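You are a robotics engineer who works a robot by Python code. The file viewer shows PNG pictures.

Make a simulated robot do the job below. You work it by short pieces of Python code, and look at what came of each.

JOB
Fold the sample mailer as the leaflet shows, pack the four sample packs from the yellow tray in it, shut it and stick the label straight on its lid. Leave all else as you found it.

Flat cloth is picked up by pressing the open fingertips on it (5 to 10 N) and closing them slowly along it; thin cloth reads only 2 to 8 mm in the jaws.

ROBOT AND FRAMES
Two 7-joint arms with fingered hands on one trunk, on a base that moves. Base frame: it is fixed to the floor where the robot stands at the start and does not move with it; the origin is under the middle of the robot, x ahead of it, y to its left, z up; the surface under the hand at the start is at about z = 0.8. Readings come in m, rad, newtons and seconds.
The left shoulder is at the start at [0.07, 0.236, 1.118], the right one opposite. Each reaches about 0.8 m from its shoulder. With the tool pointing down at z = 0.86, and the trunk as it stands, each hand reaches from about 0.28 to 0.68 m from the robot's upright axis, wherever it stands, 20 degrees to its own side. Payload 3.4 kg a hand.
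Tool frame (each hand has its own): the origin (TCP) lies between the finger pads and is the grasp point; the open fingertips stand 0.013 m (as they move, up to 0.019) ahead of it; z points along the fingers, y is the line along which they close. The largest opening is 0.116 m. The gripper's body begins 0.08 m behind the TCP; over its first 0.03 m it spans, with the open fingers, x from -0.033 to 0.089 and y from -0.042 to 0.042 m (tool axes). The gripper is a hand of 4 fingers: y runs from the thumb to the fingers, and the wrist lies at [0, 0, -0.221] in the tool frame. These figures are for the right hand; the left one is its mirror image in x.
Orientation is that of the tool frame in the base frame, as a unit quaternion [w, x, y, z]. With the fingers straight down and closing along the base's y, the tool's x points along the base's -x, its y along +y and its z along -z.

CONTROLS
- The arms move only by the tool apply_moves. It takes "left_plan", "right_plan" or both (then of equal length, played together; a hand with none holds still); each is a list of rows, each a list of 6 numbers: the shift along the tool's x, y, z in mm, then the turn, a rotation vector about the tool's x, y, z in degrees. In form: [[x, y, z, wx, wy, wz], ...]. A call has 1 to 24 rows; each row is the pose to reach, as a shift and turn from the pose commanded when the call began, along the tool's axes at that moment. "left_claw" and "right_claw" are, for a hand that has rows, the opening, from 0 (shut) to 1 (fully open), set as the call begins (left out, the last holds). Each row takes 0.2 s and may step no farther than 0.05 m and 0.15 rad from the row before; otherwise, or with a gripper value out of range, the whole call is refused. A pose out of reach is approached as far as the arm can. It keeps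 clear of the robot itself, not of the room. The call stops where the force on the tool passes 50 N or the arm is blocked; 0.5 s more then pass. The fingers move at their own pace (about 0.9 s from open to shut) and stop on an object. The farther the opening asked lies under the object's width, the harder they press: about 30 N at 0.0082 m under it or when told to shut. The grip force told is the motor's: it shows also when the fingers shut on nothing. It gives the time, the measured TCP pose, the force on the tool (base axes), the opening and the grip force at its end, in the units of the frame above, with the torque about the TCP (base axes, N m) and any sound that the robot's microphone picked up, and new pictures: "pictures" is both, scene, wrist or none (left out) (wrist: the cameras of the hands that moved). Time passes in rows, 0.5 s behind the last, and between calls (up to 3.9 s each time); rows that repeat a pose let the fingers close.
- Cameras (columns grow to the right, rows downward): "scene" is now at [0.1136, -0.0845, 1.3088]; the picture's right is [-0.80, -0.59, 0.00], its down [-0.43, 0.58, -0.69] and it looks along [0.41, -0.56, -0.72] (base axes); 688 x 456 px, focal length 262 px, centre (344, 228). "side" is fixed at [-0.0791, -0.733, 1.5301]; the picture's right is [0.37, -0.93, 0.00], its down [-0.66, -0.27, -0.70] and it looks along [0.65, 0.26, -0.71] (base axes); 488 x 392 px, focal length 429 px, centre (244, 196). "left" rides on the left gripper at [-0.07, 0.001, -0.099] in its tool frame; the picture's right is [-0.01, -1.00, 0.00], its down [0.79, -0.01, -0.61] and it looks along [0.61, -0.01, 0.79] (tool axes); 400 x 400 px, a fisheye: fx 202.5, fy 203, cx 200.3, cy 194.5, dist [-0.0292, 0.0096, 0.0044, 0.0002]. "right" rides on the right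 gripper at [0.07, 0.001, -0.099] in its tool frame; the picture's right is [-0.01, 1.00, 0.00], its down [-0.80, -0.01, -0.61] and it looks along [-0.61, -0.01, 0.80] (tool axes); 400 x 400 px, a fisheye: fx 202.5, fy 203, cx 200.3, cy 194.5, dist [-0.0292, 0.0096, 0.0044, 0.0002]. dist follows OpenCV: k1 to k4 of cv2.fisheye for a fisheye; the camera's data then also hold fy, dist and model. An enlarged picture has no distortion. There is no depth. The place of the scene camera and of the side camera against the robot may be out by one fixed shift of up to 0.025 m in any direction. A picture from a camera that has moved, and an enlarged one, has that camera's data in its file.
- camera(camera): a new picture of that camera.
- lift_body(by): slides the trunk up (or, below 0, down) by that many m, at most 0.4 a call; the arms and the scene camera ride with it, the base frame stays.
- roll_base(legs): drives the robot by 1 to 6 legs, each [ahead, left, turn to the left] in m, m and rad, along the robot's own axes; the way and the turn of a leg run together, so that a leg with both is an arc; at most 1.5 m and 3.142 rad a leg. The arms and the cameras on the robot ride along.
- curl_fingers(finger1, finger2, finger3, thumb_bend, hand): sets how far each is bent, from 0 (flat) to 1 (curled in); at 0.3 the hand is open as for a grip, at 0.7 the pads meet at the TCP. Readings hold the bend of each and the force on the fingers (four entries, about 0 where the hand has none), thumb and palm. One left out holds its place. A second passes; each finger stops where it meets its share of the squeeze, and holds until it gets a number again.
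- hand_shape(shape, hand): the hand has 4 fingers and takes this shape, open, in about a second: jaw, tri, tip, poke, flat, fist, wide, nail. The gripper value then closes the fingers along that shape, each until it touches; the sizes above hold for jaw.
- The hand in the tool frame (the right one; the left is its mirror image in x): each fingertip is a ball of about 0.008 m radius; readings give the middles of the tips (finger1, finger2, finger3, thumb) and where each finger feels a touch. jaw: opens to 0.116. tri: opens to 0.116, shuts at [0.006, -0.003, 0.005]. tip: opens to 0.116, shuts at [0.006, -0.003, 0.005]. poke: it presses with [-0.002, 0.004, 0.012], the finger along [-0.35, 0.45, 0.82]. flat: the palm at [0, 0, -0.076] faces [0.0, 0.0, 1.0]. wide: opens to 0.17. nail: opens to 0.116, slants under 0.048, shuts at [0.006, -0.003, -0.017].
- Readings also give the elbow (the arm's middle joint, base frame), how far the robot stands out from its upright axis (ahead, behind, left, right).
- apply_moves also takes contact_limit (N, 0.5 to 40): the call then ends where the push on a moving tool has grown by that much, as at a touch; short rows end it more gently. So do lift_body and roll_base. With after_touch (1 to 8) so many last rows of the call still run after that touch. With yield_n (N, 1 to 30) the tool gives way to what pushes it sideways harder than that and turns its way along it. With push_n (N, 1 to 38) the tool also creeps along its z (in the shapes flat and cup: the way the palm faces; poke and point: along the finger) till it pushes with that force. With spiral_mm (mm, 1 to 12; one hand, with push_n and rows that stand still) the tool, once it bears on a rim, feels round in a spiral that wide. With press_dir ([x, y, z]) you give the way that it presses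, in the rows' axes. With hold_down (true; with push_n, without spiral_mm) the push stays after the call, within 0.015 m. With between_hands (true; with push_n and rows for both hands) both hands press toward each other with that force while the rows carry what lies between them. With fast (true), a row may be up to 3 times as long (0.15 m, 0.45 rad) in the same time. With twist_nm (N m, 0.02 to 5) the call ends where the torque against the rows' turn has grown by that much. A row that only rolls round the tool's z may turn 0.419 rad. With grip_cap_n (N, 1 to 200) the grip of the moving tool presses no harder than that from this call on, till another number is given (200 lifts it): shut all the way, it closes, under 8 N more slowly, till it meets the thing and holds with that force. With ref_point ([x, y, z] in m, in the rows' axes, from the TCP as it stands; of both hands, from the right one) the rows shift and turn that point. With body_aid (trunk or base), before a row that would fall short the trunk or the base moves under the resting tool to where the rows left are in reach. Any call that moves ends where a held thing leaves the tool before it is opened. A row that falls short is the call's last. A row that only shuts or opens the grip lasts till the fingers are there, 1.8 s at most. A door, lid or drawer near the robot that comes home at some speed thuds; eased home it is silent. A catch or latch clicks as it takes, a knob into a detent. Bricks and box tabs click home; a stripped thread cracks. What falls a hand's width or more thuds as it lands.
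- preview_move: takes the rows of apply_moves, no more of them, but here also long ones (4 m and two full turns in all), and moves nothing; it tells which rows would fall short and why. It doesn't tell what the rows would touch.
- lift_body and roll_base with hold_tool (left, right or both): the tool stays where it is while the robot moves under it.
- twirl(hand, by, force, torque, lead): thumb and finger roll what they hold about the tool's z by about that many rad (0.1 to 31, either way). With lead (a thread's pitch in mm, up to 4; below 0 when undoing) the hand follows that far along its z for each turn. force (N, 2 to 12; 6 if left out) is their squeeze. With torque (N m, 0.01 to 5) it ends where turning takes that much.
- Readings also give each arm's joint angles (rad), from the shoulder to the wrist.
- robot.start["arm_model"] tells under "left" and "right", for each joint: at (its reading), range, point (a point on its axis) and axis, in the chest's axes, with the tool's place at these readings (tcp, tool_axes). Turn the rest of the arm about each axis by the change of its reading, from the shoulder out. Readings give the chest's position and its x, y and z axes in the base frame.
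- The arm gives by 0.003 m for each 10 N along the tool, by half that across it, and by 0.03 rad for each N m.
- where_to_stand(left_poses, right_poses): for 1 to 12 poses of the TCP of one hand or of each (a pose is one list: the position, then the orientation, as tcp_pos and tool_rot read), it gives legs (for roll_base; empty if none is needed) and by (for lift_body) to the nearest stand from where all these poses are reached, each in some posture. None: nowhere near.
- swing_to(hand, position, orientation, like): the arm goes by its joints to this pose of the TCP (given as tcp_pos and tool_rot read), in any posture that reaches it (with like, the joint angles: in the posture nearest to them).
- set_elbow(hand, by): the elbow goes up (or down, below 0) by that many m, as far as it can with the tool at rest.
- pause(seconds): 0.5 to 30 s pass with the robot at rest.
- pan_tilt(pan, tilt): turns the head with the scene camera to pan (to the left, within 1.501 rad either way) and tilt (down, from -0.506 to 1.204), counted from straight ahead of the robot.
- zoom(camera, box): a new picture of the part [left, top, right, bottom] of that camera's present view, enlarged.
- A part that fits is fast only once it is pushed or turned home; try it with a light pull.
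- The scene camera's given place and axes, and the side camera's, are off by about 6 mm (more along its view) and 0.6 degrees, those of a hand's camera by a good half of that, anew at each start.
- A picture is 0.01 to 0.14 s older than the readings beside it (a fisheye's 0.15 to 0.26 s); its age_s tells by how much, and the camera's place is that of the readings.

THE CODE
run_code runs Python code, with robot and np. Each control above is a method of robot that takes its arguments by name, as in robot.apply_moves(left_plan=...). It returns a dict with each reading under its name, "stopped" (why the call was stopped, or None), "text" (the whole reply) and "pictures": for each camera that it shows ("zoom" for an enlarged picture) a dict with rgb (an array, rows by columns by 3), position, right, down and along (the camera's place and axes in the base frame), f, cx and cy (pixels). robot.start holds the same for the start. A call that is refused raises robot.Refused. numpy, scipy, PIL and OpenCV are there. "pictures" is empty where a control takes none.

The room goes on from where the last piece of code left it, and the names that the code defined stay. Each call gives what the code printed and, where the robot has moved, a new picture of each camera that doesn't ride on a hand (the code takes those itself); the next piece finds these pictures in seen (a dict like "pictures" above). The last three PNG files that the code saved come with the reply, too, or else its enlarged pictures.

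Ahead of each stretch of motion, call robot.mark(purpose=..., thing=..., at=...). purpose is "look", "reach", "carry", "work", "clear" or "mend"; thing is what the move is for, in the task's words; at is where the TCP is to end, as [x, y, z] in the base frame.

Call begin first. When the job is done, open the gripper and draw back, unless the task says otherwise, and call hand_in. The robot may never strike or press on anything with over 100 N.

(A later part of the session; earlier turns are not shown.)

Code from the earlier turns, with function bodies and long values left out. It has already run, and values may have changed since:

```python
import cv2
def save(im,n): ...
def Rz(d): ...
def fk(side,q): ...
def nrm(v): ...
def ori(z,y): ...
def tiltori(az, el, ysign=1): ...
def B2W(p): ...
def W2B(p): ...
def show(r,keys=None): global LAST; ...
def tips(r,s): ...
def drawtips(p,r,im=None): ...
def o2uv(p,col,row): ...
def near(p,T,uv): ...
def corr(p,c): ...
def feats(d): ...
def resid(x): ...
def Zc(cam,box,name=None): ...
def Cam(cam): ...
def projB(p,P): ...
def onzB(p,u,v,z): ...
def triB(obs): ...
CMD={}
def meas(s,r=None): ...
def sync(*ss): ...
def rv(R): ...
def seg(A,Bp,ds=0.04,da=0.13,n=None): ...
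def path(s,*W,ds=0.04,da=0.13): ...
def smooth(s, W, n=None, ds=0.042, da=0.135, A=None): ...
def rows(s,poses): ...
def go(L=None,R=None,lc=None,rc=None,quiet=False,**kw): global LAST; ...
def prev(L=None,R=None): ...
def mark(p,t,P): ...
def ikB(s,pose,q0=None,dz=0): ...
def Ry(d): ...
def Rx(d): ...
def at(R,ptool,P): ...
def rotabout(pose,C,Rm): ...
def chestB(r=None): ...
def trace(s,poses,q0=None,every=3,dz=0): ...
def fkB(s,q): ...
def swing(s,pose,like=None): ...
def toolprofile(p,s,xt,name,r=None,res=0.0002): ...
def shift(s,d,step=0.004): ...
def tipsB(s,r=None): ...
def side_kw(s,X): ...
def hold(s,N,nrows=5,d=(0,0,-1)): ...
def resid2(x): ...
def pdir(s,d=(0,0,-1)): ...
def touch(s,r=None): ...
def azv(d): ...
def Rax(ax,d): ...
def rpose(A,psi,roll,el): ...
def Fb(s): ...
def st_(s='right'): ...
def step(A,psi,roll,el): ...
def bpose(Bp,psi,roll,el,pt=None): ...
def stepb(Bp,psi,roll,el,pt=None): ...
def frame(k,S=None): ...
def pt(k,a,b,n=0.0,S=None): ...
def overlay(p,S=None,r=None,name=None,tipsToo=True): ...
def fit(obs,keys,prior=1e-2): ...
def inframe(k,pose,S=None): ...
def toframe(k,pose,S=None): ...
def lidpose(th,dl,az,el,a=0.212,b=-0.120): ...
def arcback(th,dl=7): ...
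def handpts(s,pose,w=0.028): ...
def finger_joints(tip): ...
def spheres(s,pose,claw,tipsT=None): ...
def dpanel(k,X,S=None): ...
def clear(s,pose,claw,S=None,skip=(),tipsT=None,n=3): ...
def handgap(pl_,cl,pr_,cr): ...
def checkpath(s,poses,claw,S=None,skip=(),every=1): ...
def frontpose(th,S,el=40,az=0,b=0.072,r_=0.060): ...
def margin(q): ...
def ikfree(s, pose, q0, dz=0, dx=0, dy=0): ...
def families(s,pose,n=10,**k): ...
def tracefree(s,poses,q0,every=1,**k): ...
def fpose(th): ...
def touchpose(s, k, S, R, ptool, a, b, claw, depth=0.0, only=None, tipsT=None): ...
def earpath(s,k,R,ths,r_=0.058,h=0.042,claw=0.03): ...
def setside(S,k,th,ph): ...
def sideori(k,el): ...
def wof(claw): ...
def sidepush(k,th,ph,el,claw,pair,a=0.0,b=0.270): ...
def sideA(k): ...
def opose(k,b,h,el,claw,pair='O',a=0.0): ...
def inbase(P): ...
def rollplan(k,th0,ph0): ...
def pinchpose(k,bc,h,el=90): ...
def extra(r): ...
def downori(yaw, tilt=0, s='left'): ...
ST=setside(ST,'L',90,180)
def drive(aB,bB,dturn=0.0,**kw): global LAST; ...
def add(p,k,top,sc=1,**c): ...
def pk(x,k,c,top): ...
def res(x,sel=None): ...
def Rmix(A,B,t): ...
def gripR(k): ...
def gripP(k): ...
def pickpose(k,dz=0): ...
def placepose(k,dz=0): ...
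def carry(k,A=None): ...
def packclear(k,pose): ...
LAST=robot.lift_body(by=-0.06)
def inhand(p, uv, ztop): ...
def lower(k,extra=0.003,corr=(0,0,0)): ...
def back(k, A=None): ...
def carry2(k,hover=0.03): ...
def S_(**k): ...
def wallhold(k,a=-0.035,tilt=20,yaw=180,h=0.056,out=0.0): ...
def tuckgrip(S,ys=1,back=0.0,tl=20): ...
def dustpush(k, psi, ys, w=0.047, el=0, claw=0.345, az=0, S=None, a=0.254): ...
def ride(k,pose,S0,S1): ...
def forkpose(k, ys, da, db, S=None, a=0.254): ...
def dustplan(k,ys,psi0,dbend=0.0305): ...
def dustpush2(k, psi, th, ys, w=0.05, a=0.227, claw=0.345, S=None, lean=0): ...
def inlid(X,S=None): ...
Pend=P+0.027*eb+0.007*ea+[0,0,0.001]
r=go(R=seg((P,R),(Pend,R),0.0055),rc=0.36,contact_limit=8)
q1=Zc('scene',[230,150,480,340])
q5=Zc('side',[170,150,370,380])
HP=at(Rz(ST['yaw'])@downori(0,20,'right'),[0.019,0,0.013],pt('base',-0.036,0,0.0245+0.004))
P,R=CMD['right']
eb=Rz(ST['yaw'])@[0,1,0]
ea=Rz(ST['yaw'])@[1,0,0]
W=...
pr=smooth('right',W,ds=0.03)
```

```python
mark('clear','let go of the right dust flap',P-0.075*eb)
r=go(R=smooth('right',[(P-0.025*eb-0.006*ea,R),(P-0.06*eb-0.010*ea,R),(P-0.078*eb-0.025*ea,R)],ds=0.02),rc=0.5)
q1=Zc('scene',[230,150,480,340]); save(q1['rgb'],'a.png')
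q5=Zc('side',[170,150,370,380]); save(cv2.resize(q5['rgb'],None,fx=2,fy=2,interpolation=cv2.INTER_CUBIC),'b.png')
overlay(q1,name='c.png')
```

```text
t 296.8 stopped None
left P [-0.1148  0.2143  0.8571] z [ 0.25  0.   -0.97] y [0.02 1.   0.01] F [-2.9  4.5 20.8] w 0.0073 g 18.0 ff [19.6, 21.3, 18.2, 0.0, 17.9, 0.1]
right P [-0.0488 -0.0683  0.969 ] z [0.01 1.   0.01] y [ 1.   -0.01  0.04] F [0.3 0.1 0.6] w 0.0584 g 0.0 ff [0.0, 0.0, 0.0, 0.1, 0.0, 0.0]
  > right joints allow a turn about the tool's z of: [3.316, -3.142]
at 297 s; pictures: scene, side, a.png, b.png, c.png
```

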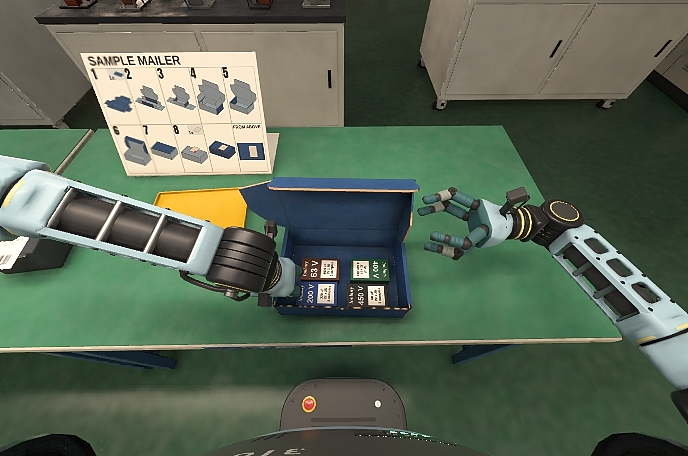

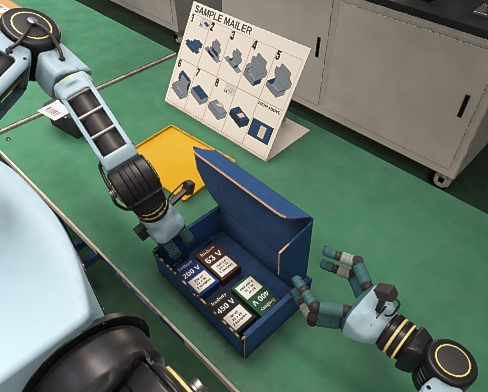

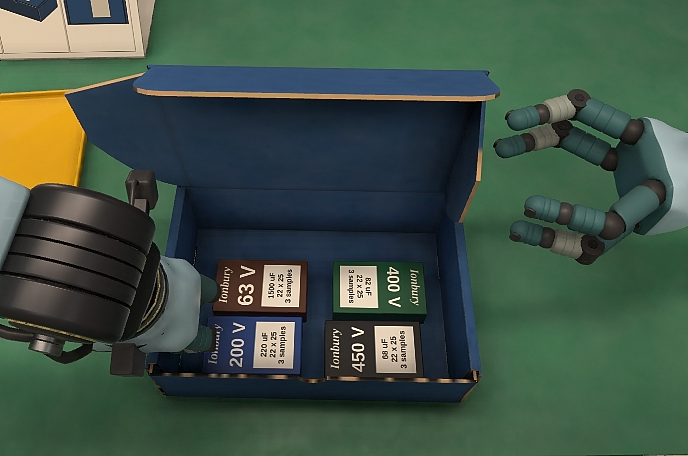

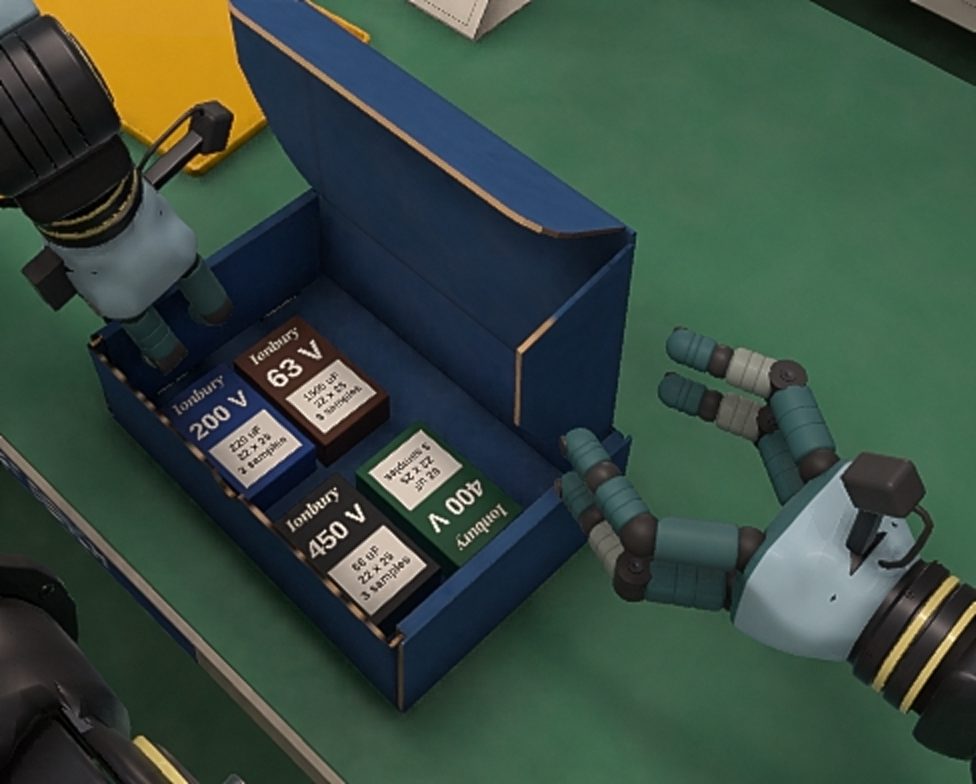

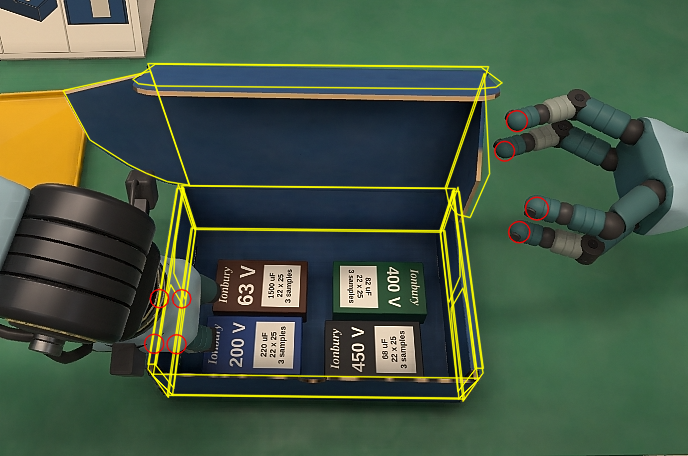

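```python
ST.update(a=-0.082,b=0.0897,yaw=-2.0,lid=3.3,dustR=93,dustL=-2)
sync()
HP=at(Rz(ST['yaw'])@downori(0,20,'right'),[0.019,0,0.013],pt('base',-0.036,0,0.0245+0.004))
P,R=CMD['right']
pr=smooth('right',[(np.array([-0.11,-0.078,0.962]),Rmix(R,HP[1],0.22)),(np.array([-0.155,-0.04,0.945]),Rmix(R,HP[1],0.58)),(np.array([-0.142,0.055,0.922]),Rmix(R,HP[1],0.95)),(HP[0]+[-0.012,0,0.045],HP[1]),(HP[0]+[0,0,0.004],HP[1])],ds=0.03)
D0=dustpush2('L',-2,3.3,1,w=0.05,claw=0.47); PL,RL=CMD['left']
pl=[CMD['left']]*2+smooth('left',[(PL+[-0.005,0,0.05],RL),(np.array([-0.10,0.29,0.945]),Rmix(RL,D0[1],0.4)),(np.array([-0.02,0.325,0.96]),Rmix(RL,D0[1],0.85)),(D0[0]+[0.012,0.04,0],D0[1]),(D0[0]+[0.014,0.004,0],D0[1])],n=20)
pr=[CMD['right']]*0+pr
print(len(pl),len(pr))
print(sorted([(clear('right',p_,0.5,n=1)[0],i) for i,p_ in enumerate(pr)])[:3]); print(sorted([(clear('left',p_,0.47,n=1)[0],i) for i,p_ in enumerate(pl[2:])])[:3])
print(min(handgap(a_,0.47,b_,0.5) for a_,b_ in zip(pl,pr)))
rr=prev(L=pl,R=pr)
```

```text
22 20
[((17.2, 'dustR', 'pip1'), 9), ((20.0, 'dustR', 'pip1'), 8), ((21.5, 'dustR', 'pip1'), 10)]
[((13.2, 'dustL', 'mid1'), 19), ((21.1, 'sideL', 'tip1'), 0), ((24.3, 'dustL', 'tip2'), 15)]
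(175.8, 'tip1', 'pip1')
every row is in reach
left fingertips at the last pose, as now bent (base frame): [[0.546, -0.425, 0.936], [0.545, -0.424, 0.974], [0.563, -0.431, 0.974], [0.563, -0.432, 0.936]]
right fingertips at the last pose, as now bent (base frame): [[0.33, -0.477, 0.842], [0.362, -0.493, 0.855], [0.331, -0.56, 0.855], [0.298, -0.547, 0.842]]
at 297 s; pictures: scene, side
```

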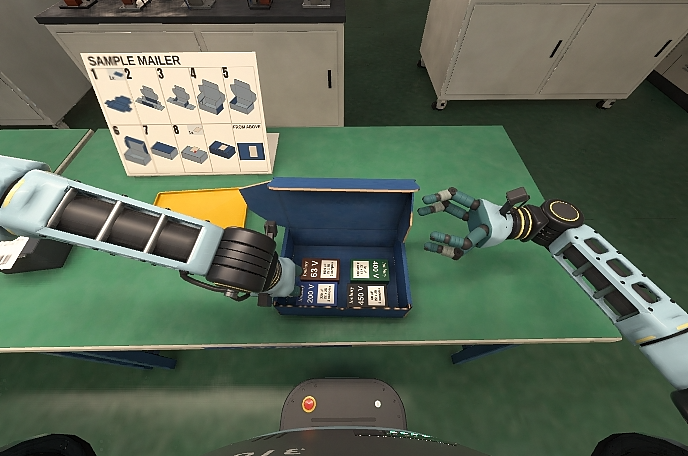

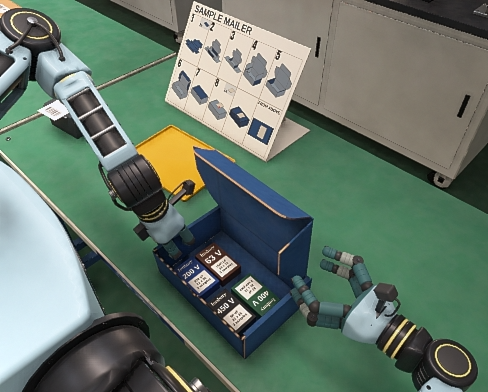

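```python
CMD['left']=(CMD['left'][0]-[0,0,0.004],CMD['left'][1]); pl[0]=pl[1]=CMD['left']
mark('reach','left dust flap, right hand to hold the box down',pl[-1][0])
r=go(L=pl,R=pr,lc=0.47,rc=0.5)
sync()
r=hold('right',22,6)
sync('left')
q1=Zc('scene',[200,150,450,340]); save(q1['rgb'],'a.png')
q5=Zc('side',[150,120,350,370]); save(cv2.resize(q5['rgb'],None,fx=2,fy=2,interpolation=cv2.INTER_CUBIC),'b.png')
overlay(q1,name='c.png')
```

```text
OFF left [ 0.0005  0.0006 -0.0044] [ 0.001 -0.01  -0.   ]
t 302.5 stopped None
left P [0.0718 0.262  0.959 ] z [-0.04 -1.    0.01] y [-1.    0.04 -0.  ] F [ 0.7 -0.1  0.1] w 0.0544 g 0.1 ff [0.0, 0.0, 0.1, 0.0, 0.0, 0.1]
right P [-0.104   0.0903  0.8512] z [ 0.34 -0.02 -0.94] y [ 0.04  1.   -0.  ] F [ 0.4 -0.2 -1.2] w 0.0583 g 0.0 ff [0.0, 0.1, 0.1, 0.0, 0.1, 0.0]
  > left joints allow a turn about the tool's z of: [2.618, -3.665]
  > right joints allow a turn about the tool's z of: [3.84, -3.665]
t 304.3 stopped None
left P [0.0711 0.2616 0.9593] z [-0.04 -1.    0.01] y [-1.    0.04 -0.  ] F [-0.2 -0.3 -0.4] w 0.0544 g 0.0 ff [0.1, 0.1, 0.1, 0.0, 0.0, 0.0]
right P [-0.1046  0.0905  0.8489] z [ 0.34 -0.01 -0.94] y [ 0.04  1.   -0.  ] F [ 2.9 -2.4 25.2] w 0.0583 g 0.1 ff [11.8, 0.1, 0.0, 0.0, 12.2, 0.1]
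  > right joints allow a turn about the tool's z of: [3.84, -3.665]
at 304 s; pictures: scene, side, a.png, b.png, c.png
```

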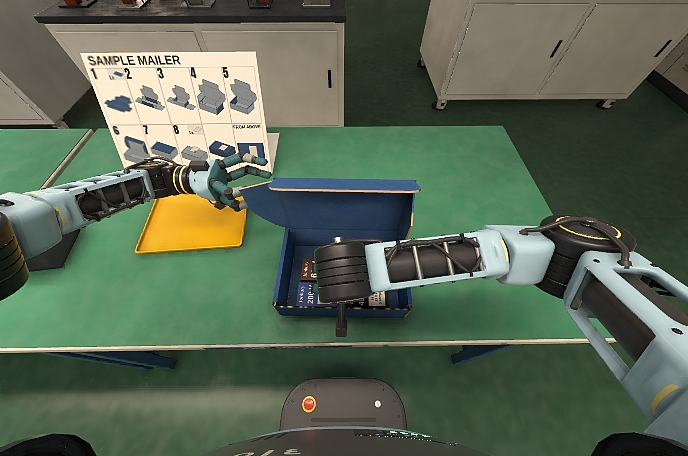

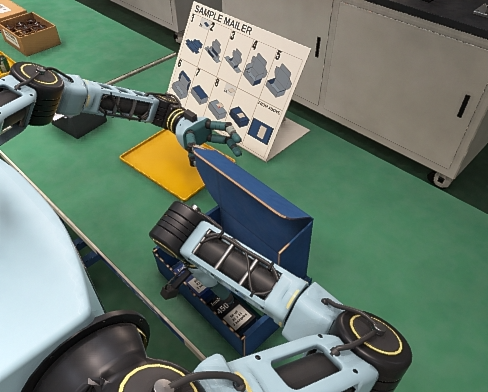

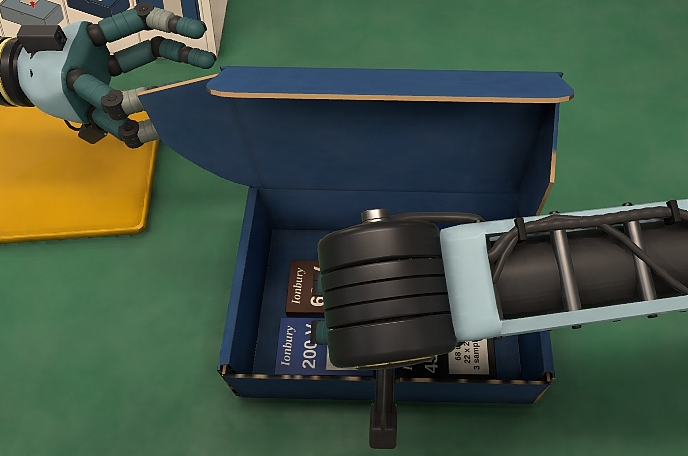

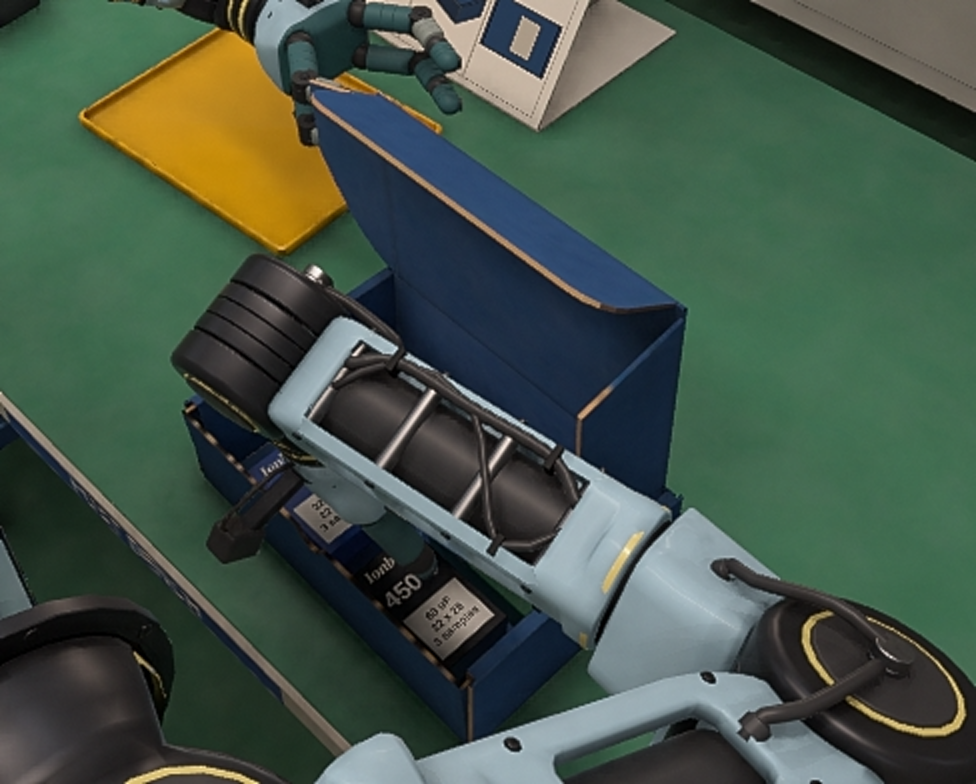

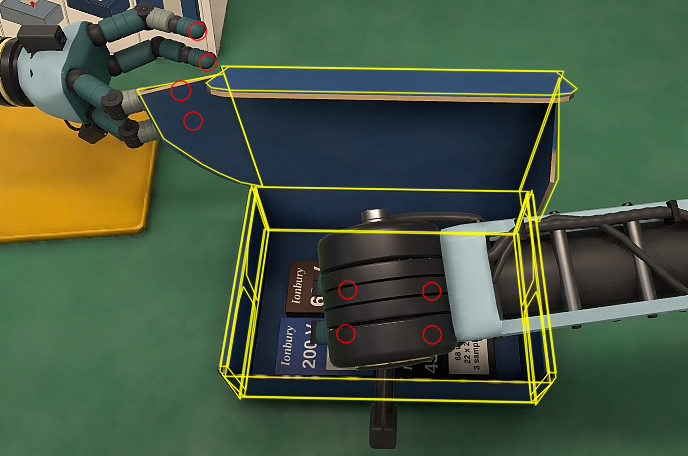

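```python
KEY=[(0,3.5,0.050,0.227),(15,8.5,0.048,0.227),(30,11.5,0.050,0.227),(45,11,0.051,0.227),(60,9,0.052,0.229),(75,7,0.053,0.231),(90,5.5,0.054,0.233),(110,4,0.055,0.236)]
arcL=[dustpush2('L',p_,t_,1,w=w_,a=a_,claw=0.47,lean=min(3,max(0,(p_-60)/15))) for p_,t_,w_,a_ in KEY]
for kk,p_ in zip(KEY,arcL): print(kk,np.round(p_[0],3),clear('left',p_,0.47,S_(lid=kk[1],dustL=kk[0]),n=3),handgap(p_,0.47,CMD['right'],0.5)[0])
p2=smooth('left',arcL,ds=0.011); print(len(p2))
mark('work','fold the left dust flap inward',p2[-1][0])
r=go(L=p2,lc=0.47)
print(r.get('left_touch'),r['left_fingertips'])
q1=Zc('scene',[200,150,450,340]); save(q1['rgb'],'a.png')
q5=Zc('side',[150,120,350,370]); save(cv2.resize(q5['rgb'],None,fx=2,fy=2,interpolation=cv2.INTER_CUBIC),'b.png')
overlay(q1,S_(lid=4,dustL=110),name='c.png')
```

```text
(0, 3.5, 0.05, 0.227) [0.055 0.258 0.963] [(0.0, 'dustL', 'dip0'), (42.6, 'lid', 'tip0'), (65.8, 'sideL', 'tip0')] 150.3
(15, 8.5, 0.048, 0.227) [0.033 0.258 0.962] [(0.0, 'dustL', 'dip0'), (39.7, 'lid', 'tip0'), (63.2, 'sideL', 'tip0')] 135.3
(30, 11.5, 0.05, 0.227) [0.015 0.257 0.958] [(0.0, 'dustL', 'tip0'), (39.4, 'lid', 'tip1'), (59.6, 'sideL', 'tip0')] 123.4
(45, 11, 0.051, 0.227) [0.003 0.253 0.956] [(0.0, 'dustL', 'tip0'), (38.6, 'lid', 'tip1'), (55.1, 'sideL', 'tip0')] 112.7
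(60, 9, 0.052, 0.229) [-0.007  0.244  0.957] [(-0.0, 'dustL', 'tip0'), (35.6, 'lid', 'tip3'), (53.0, 'sideL', 'tip0')] 102.2
(75, 7, 0.053, 0.231) [-0.014  0.233  0.961] [(-0.0, 'dustL', 'tip0'), (21.8, 'lid', 'tip3'), (52.5, 'sideL', 'tip0')] 91.4
(90, 5.5, 0.054, 0.233) [-0.019  0.22   0.964] [(-0.0, 'dustL', 'tip0'), (9.4, 'lid', 'tip3'), (54.5, 'spineL', 'tip0')] 80.9
(110, 4, 0.055, 0.236) [-0.019  0.201  0.969] [(-0.0, 'dustL', 'tip1'), (6.0, 'lid', 'tip3'), (50.0, 'tuck', 'tip2')] 70.6
12
t 307.2 stopped None
left P [-0.0197  0.2014  0.9703] z [-0.03 -1.    0.  ] y [-1.    0.03 -0.05] F [ 0.2  2.1 -1.1] w 0.0548 g 0.1 ff [0.1, 1.8, 0.0, 0.0, 0.1, 0.0]
right P [-0.1047  0.0908  0.8486] z [ 0.34 -0.01 -0.94] y [0.04 1.   0.  ] F [ 1.4 -4.1 20.4] w 0.0578 g 0.1 ff [12.6, 0.0, 0.0, 0.0, 8.2, 0.0]
  > left joints allow a turn about the tool's z of: [3.142, -4.014]
[None, [0.0211, 0.0359, 0.0126], None, None] [[-0.0192, 0.0372, 0.0045], [0.0194, 0.0334, 0.0034], [0.0186, -0.0353, 0.0048], [-0.0189, -0.0345, 0.0046]]
at 307 s; pictures: scene, side, a.png, b.png, c.png
```

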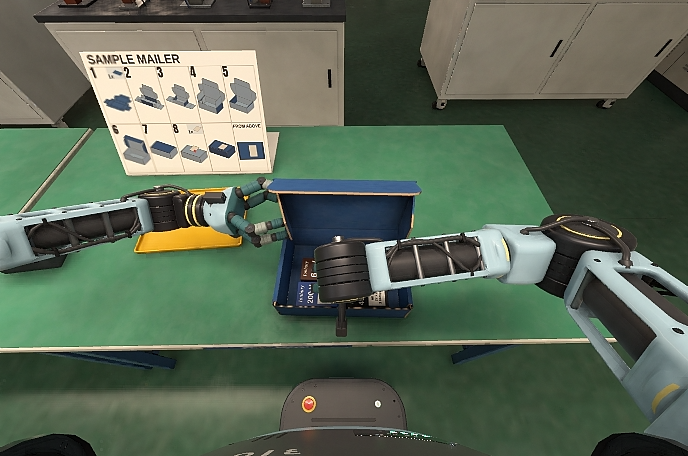

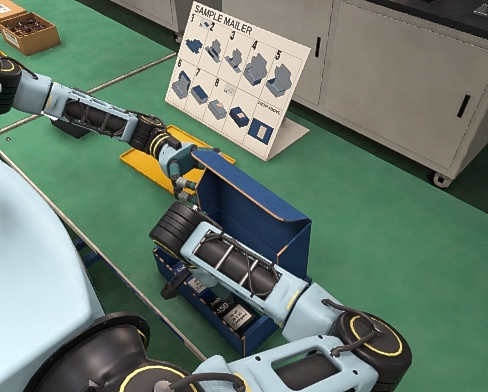

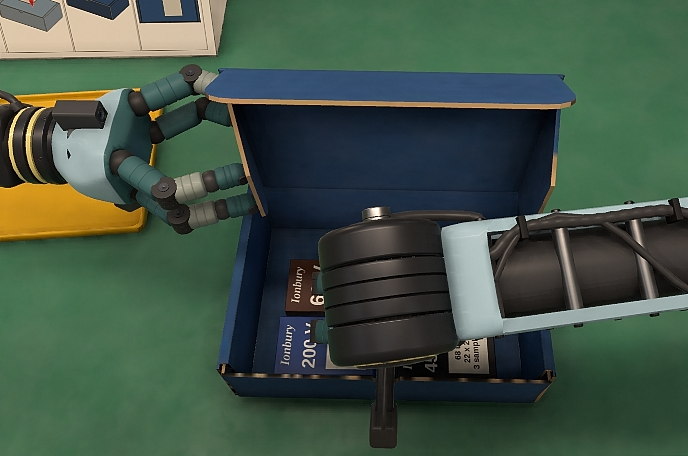

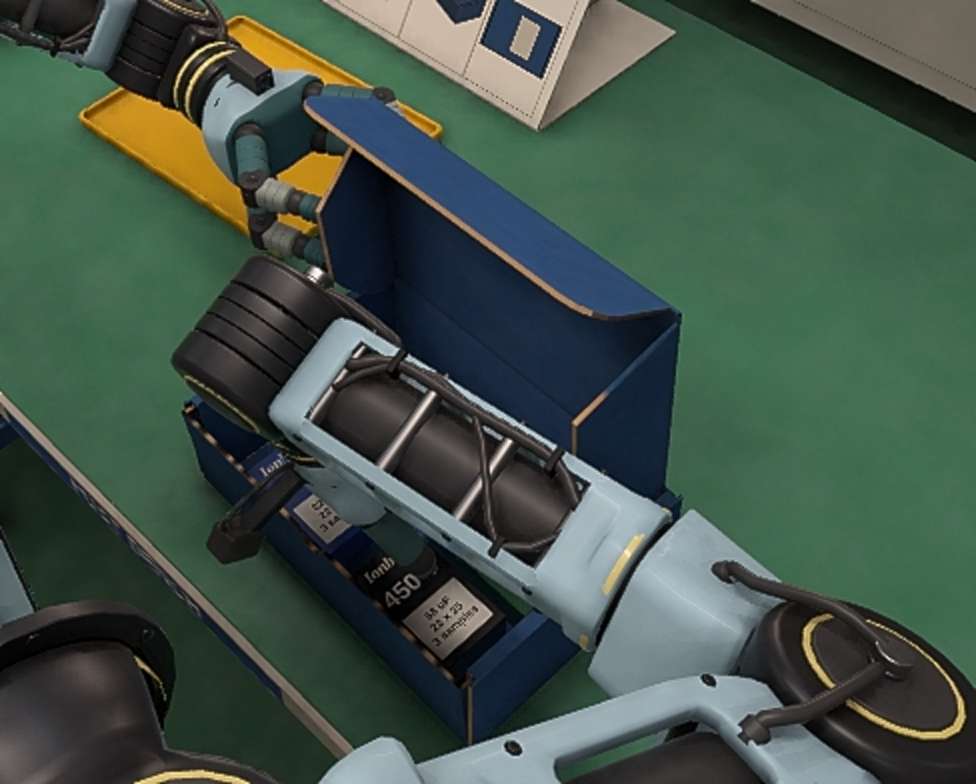

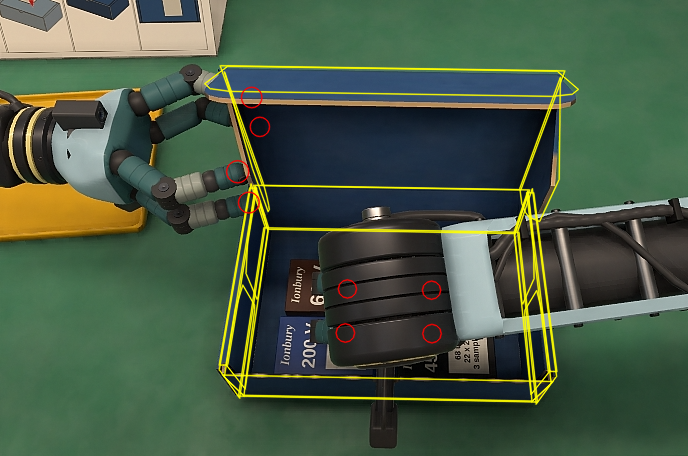

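```python
ST.update(lid=5,dustL=106)
fit([(q1,'lid',0.33,-0.118,563,76),(q1,'lid',0.33,0.118,220,70),(q1,'dustR',0.2985,-0.1865,553,184),(q1,'dustL',0.2985,0.1865,250,177),(q1,'dustL',0.237,0.1865,264,216),(q1,'front',-0.162,-0.126,550,380),(q1,'front',-0.162,0.126,222,373),(q1,'base',0.0835,0.121,272,228),(q1,'tuck',0.404,-0.093,550,106),(q1,'tuck',0.404,0.093,223,100),
 (q5,'dustR',0.2985,-0.1865,575/2,424/2),(q5,'lid',0.33,-0.118,679/2,313/2),(q5,'dustL',0.2985,0.1865,318/2,210/2),(q5,'front',-0.162,-0.126,458/2,688/2),(q5,'front',-0.162,0.126,183/2,412/2)],['a','b','yaw','lid','dustR','tuck','dustL'])
T_=inlid(tipsB('left')); print(np.round(T_,4))
P,R=CMD['left']; eb=Rz(ST['yaw'])@[0,1,0]; ea=Rz(ST['yaw'])@[1,0,0]
db=0.0365-(0.118-T_[:,1].mean())+0.002; print(db)
Pend=P-db*eb+0.006*ea+[0,0,0.001]
mark('work','over-bend the left dust flap',Pend)
r=go(L=seg((P,R),(Pend,R),0.0055),lc=0.36,contact_limit=8)
print(r.get('left_touch'),r['left_fingertips'])
q1=Zc('scene',[200,150,450,340]); save(q1['rgb'],'a.png')
q5=Zc('side',[150,120,350,370]); save(cv2.resize(q5['rgb'],None,fx=2,fy=2,interpolation=cv2.INTER_CUBIC),'b.png')
overlay(q1,S_(dustL=138),name='c.png')
```

```text
{'a': -0.0816, 'b': 0.0911, 'yaw': -2.2, 'lid': 5.8, 'dustR': 95.1, 'tuck': 50.9, 'dustL': 108.5} res mm [ 0.6  0.5 -1.9  0.6 -0.3  1.1 -1.5 -1.2 -0.  -1.4  0.4  1.5 -0.9  1.2
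 -0.6  0.3  0.2 -0.2  2.1  0.   0.6 -0.3 -0.2  0.7  0.7  0.6  2.2 -0.4
  0.2 -1.1]
[[ 0.2386  0.1077  0.0557]
 [ 0.277   0.1088  0.0501]
 [ 0.273   0.1081 -0.0185]
 [ 0.2355  0.1083 -0.0159]]
0.028702002802145625
t 309.0 stopped None
left P [-0.0133  0.1705  0.97  ] z [-0.03 -1.   -0.  ] y [-1.    0.03 -0.05] F [0.1 1.6 0.1] w 0.0458 g 0.1 ff [1.5, 0.2, 0.3, 0.0, 0.1, 0.1]
right P [-0.1047  0.0908  0.8487] z [ 0.34 -0.01 -0.94] y [ 0.04  1.   -0.  ] F [ 1.2 -2.5 21.6] w 0.0578 g 0.1 ff [9.6, 0.0, 0.1, 0.0, 11.3, 0.0]
  > left joints allow a turn about the tool's z of: [3.142, -4.014]
[[-0.019, 0.0287, 0.01], None, [0.0194, -0.0214, 0.0039], None] [[-0.0189, 0.0332, 0.0053], [0.0189, 0.0324, 0.0051], [0.0193, -0.029, 0.0047], [-0.0192, -0.0291, 0.0035]]
at 309 s; pictures: scene, side, a.png, b.png, c.png
```

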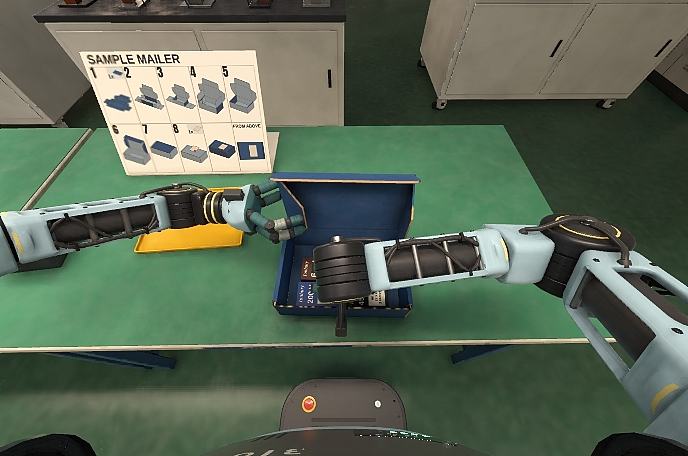

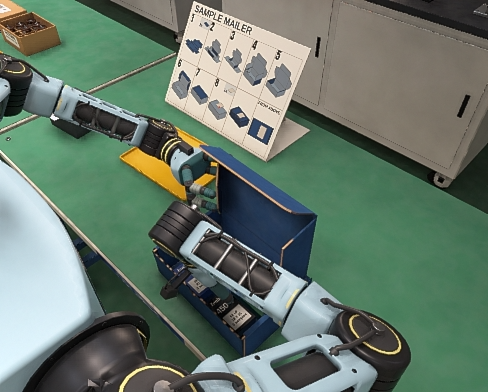

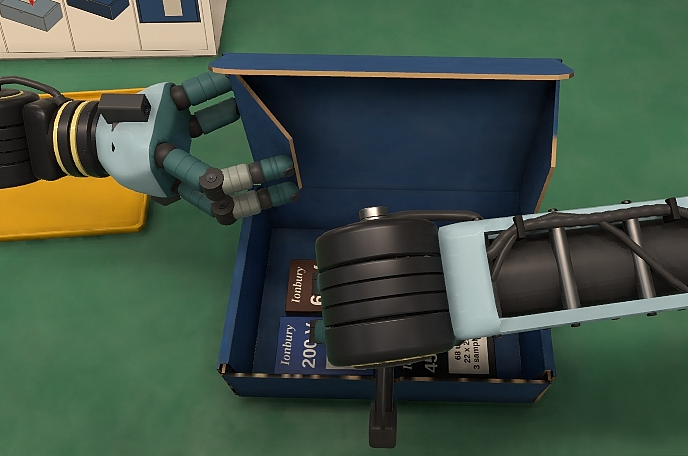

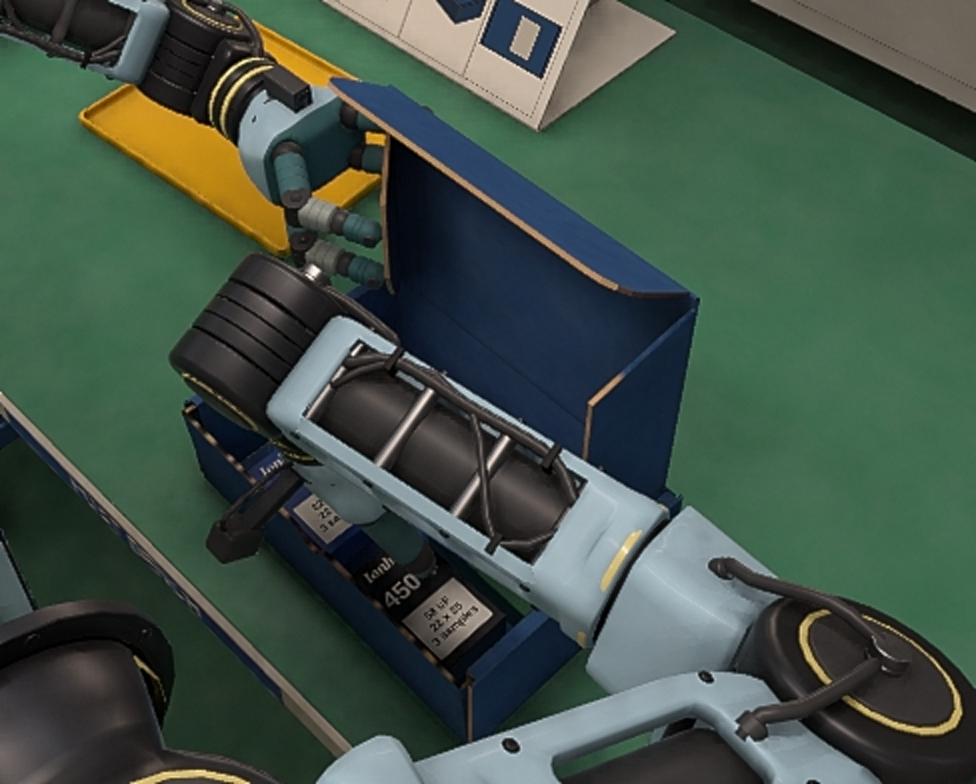

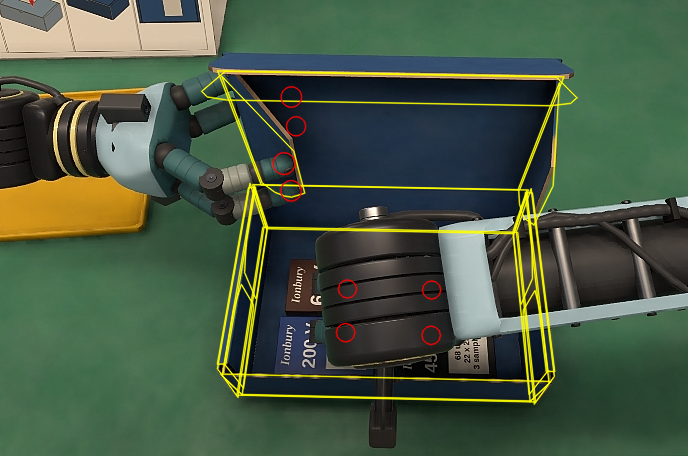

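```python
ST.update(lid=1,dustL=134)
fit([(q1,'lid',0.33,-0.118,560,60),(q1,'lid',0.33,0.118,223,54),(q1,'dustR',0.2985,-0.1865,553,166),(q1,'dustL',0.2985,0.1865,291,140),(q1,'dustL',0.237,0.1865,299,187),(q1,'front',-0.162,-0.126,550,380),(q1,'front',-0.162,0.126,222,373),(q1,'base',0.0835,0.121,272,228),(q1,'tuck',0.404,-0.093,547,77),(q1,'tuck',0.404,0.093,228,71),
 (q5,'dustR',0.2985,-0.1865,590/2,404/2),(q5,'lid',0.33,-0.118,697/2,297/2),(q5,'dustL',0.2985,0.1865,383/2,203/2),(q5,'dustL',0.237,0.1865,388/2,288/2),(q5,'front',-0.162,-0.126,458/2,688/2),(q5,'front',-0.162,0.126,183/2,412/2)],['a','b','yaw','lid','dustR','tuck','dustL'])
T_=inlid(tipsB('left')); print(np.round(T_,4))
```

```text
{'a': -0.0817, 'b': 0.0909, 'yaw': -2.1, 'lid': 1.0, 'dustR': 95.5, 'tuck': 50.9, 'dustL': 134.0} res mm [ 1.4  1.1 -1.5  1.3 -0.4  0.9 -1.3 -0.5  0.5  0.1  0.7  1.5 -0.6  1.3
 -0.3  0.4  1.5 -0.1  1.1  0.2  0.7 -0.2 -0.2  1.2  0.   0.3  0.5 -7.3
  2.3 -0.2  0.2 -0.9]
[[ 0.2338  0.0766  0.0501]
 [ 0.2716  0.0767  0.0506]
 [ 0.2741  0.0776 -0.0107]
 [ 0.2357  0.0789 -0.0122]]
at 309 s; pictures: none, as the robot has not moved
```

```python
ST.update(dustL=91,dustR=93,lid=2.5)
BC=0.02   # where across the box the hands push
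def fencepose(gap=0.002,e=45,claw=0.9):
    R=Rz(ST['yaw'])@tiltori(-90,e,1); R=ori(R[:,2],Rz(ST['yaw'])@[-1,0,0])
    return touchpose('left','back',ST,R,[0,wof(claw),0.005],0.0845+0.034,BC-0.012,claw,depth=-gap)
def closepose(th,psi,d,tau,ys,claw=0.62,S=None,give=0.0):
    S=dict(S or ST); S.update(lid=th+90-S['back'],tuck=psi); Y=Rz(S['yaw']); t=np.radians(tau)
    R=ori(Y@[np.sin(t),0,-np.cos(t)],ys*(Y@[-np.cos(t),0,-np.sin(t)]))
    return at(R,[0,ys*wof(claw),0.005],pt('tuck',0.330+d,BC,-0.009+give,S))
CK=[(2.5,51,15),(10,56.5,15),(20,64,15),(30,66,16),(40,71,18),(50,81,21),(56,91,23),(60,98,25)]
def dcon(th,psi,tau): return 0.057-0.008*np.radians((th+psi-53.5)-(tau-15))
FP=fencepose(); print('fence',np.round(FP[0],3),clear('left',FP,0.9,n=4))
P,R=CMD['left']; eb=Rz(ST['yaw'])@[0,1,0]; ea=Rz(ST['yaw'])@[1,0,0]
pl0=smooth('left',[(P+0.025*eb-0.004*ea,R),(P+0.06*eb-0.006*ea,R),(P+0.078*eb+0.008*ea,R)],ds=0.02)
pl=smooth('left',[(np.array([0.06,0.262,0.955]),Rmix(R,FP[1],0.25)),(np.array([0.098,0.225,0.915]),Rmix(R,FP[1],0.65)),(FP[0]+[0.018,0.035,0.02],FP[1]),(FP[0]+[0.006,0,0],FP[1])],A=pl0[-1],ds=0.022)
print(len(pl),sorted([(clear('left',p_,0.9,n=1)[0],i) for i,p_ in enumerate(pl)])[:4])
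tracefree('left',pl,LAST['left_joint angles'],every=4)
PR,RR=CMD['right']
for ys in (1,-1):
    Cp=[closepose(t_,p_,dcon(t_,p_,u_),u_,ys) for t_,p_,u_ in CK+[(66,101,25),(70,99.5,25)]]; print('ys',ys,'camera',np.round(Cp[0][1][:,0],2))
    pr=smooth('right',[(PR+[-0.012,0,0.045],RR),(np.array([-0.15,0.09,0.95]),Rmix(RR,Cp[0][1],0.1)),(np.array([-0.155,0.095,1.06]),Rmix(RR,Cp[0][1],0.55)),(np.array([-0.11,0.10,1.135]),Rmix(RR,Cp[0][1],0.9)),(Cp[0][0]+[-0.015,0,0.035],Cp[0][1]),(Cp[0][0]+[0.003,0,0.008],Cp[0][1])],ds=0.04)
    print(len(pr),sorted([(clear('right',p_,0.62,n=1,skip=('base','table'))[0],i) for i,p_ in enumerate(pr)])[:4])
    tracefree('right',pr+Cp,LAST['right_joint angles'],every=4)
for (t_,p_,u_),c_ in zip(CK+[(66,101,25),(70,99.5,25)],Cp): print(t_,p_,round(dcon(t_,p_,u_),4),np.round(c_[0],3),clear('right',c_,0.62,S_(lid=t_,tuck=p_),n=3),handgap(FP,0.9,c_,0.62)[0],np.round(Rz(-ST['yaw'])@(pt('tuck',0.404,0,0,S_(lid=t_,tuck=p_))-[ST['a'],ST['b'],0]),4))
```

```text
fence [0.075 0.097 0.839] [(2.0, 'back', 'tip1'), (2.7, 'lid', 'pip1'), (13.1, 'table', 'tip0'), (14.1, 'base', 'tip0')]
13 [((8.0, 'back', 'tip0'), 12), ((14.9, 'back', 'tip0'), 11), ((18.8, 'back', 'tip1'), 10), ((19.8, 'back', 'tip1'), 9)]
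    0 [ 1.4   1.01 -1.97  1.37  0.14  1.24 -0.61] 0.0 0.6 [-0.22  0.55  1.14]
    4 [ 1.44  0.77 -1.92  1.08 -0.14  1.17 -0.35] 0.0 0.64 [-0.18  0.5   1.14]
    8 [ 1.44  0.62 -1.9   1.14 -0.47  0.93 -0.06] 0.0 0.66 [-0.15  0.47  1.14]
    12 [ 1.37  0.44 -1.88  1.15 -0.71  0.78  0.18] 0.0 0.69 [-0.14  0.42  1.12]
ys 1 camera [-0.04 -1.    0.  ]
16 [((7.6, 'tuck', 'tip0'), 15), ((22.4, 'tuck', 'tip0'), 14), ((26.4, 'front', 'tip0'), 1), ((29.2, 'tuck', 'tip2'), 9)]
    0 [ 1.62  0.27 -1.9   2.16  1.1  -1.41  0.43] 0.0 0.35 [-0.13 -0.19  1.19]
    4 [ 1.98  0.29 -1.73  2.31  1.54 -1.41  0.05] 0.0 0.21 [-0.15 -0.19  1.29]
    8 [ 2.2   0.33 -1.64  2.22  1.85 -1.41 -0.63] 0.0 0.3 [-0.18 -0.2   1.34]
    12 [ 2.38  0.31 -1.72  1.94  2.06 -1.42 -1.43] 0.0 0.58 [-0.21 -0.2   1.37]
    16 [ 2.23  0.21 -1.86  1.62  1.96 -1.37 -1.8 ] 0.0 0.61 [-0.17 -0.17  1.34]
    20 [ 2.13  0.22 -1.82  2.11  1.69 -1.29 -1.28] 0.0 0.41 [-0.16 -0.17  1.32]
    24 [ 1.82  0.14 -1.88  2.2   1.22 -1.43 -1.  ] 0.0 0.31 [-0.13 -0.15  1.24]
    25 [ 1.78  0.13 -1.9   2.2   1.18 -1.43 -0.98] 0.0 0.31 [-0.13 -0.15  1.23]
ys -1 camera [ 0.04  1.   -0.  ]
16 [((7.6, 'tuck', 'tip2'), 15), ((22.4, 'tuck', 'tip3'), 14), ((26.3, 'front', 'tip3'), 1), ((29.2, 'tuck', 'tip1'), 9)]
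    0 [ 1.62  0.27 -1.9   2.16  1.1  -1.41  0.43] 0.0 0.35 [-0.13 -0.19  1.19]
    4 [ 2.01  0.26 -1.75  2.28  1.57 -1.41  0.89] 0.0 0.23 [-0.15 -0.19  1.29]
    8 [ 2.23  0.3  -1.66  2.19  1.88 -1.41  1.24] 0.0 0.32 [-0.18 -0.19  1.35]
    12 [ 2.38  0.3  -1.73  1.93  2.06 -1.42  1.43] 0.0 0.58 [-0.21 -0.2   1.37]
    16 [ 2.23  0.21 -1.86  1.62  1.96 -1.37  1.34] 0.0 0.61 [-0.17 -0.17  1.34]
    20 [ 2.22  0.2  -1.87  2.11  1.75 -1.21  1.85] 0.0 0.41 [-0.17 -0.17  1.34]
    24 [ 1.82  0.14 -1.88  2.2   1.22 -1.43  2.14] 0.0 0.31 [-0.13 -0.15  1.24]
    25 [ 1.78  0.13 -1.9   2.2   1.18 -1.43  2.16] 0.0 0.31 [-0.13 -0.15  1.23]
2.5 51 0.057 [-0.003  0.108  1.104] [(-0.5, 'tuck', 'tip2'), (48.2, 'lid', 'tip2'), (89.5, 'dustL', 'tip3')] 112.9 [0.0178 0.     1.0904]
10 56.5 0.0552 [-0.031  0.109  1.09 ] [(-0.5, 'tuck', 'tip3'), (46.4, 'lid', 'tip2'), (87.1, 'dustL', 'tip3')] 112.4 [-0.012  -0.      1.0735]
20 64 0.0527 [-0.063  0.11   1.067] [(-0.5, 'tuck', 'tip3'), (40.5, 'lid', 'tip0'), (83.8, 'dustL', 'tip3')] 114.8 [-0.0455  0.      1.0443]
30 66 0.0512 [-0.09   0.111  1.045] [(-0.5, 'tuck', 'tip2'), (33.4, 'lid', 'tip1'), (81.4, 'dustL', 'tip0')] 122.7 [-0.0716 -0.      1.0167]
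40 71 0.0494 [-0.112  0.112  1.017] [(-0.5, 'tuck', 'tip2'), (28.2, 'lid', 'tip0'), (78.1, 'dustL', 'tip0')] 130.3 [-0.0906  0.      0.9814]
50 81 0.047 [-0.125  0.113  0.984] [(-0.5, 'tuck', 'tip2'), (22.4, 'lid', 'tip0'), (75.1, 'front', 'tip2')] 125.4 [-0.0977 -0.      0.939 ]
56 91 0.0451 [-0.127  0.113  0.963] [(-0.5, 'tuck', 'tip2'), (19.0, 'lid', 'tip0'), (52.5, 'front', 'tip2')] 120.2 [-0.0926  0.      0.9117]
60 98 0.0438 [-0.126  0.113  0.95 ] [(-0.5, 'tuck', 'tip2'), (17.9, 'lid', 'tip0'), (38.6, 'front', 'tip2')] 112.9 [-0.0861 -0.      0.8954]
66 101 0.0425 [-0.128  0.113  0.932] [(-0.5, 'tuck', 'tip3'), (13.4, 'lid', 'tip0'), (21.1, 'front', 'tip2')] 103.9 [-0.0829 -0.      0.8765]
70 99.5 0.0422 [-0.13   0.113  0.921] [(-0.5, 'tuck', 'tip2'), (9.6, 'lid', 'tip0'), (9.7, 'front', 'tip3')] 100.6 [-0.084   0.      0.8652]
at 309 s; pictures: none, as the robot has not moved
```

```python
mark('clear','let go of the left dust flap',pl0[-1][0])
r=go(L=pl0,lc=0.55)
q1=Zc('scene',[200,150,450,340]); save(q1['rgb'],'a.png')
q5=Zc('side',[150,120,350,370]); save(cv2.resize(q5['rgb'],None,fx=2,fy=2,interpolation=cv2.INTER_CUBIC),'b.png')
overlay(q1,name='c.png')
```

```text
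t 311.5 stopped None
left P [-0.0025  0.2493  0.9686] z [-0.03 -1.   -0.  ] y [-1.    0.03 -0.05] F [-0.4  0.3  0. ] w 0.0635 g 0.1 ff [0.0, 0.0, 0.0, 0.1, 0.1, 0.1]
right P [-0.1047  0.0902  0.8472] z [ 0.34 -0.01 -0.94] y [0.03 1.   0.  ] F [ 1.7 -0.6 21.2] w 0.0581 g 0.2 ff [10.1, 0.0, 0.0, 0.0, 11.2, 0.0]
  > left joints allow a turn about the tool's z of: [2.443, -3.84]
at 312 s; pictures: scene, side, a.png, b.png, c.png
```

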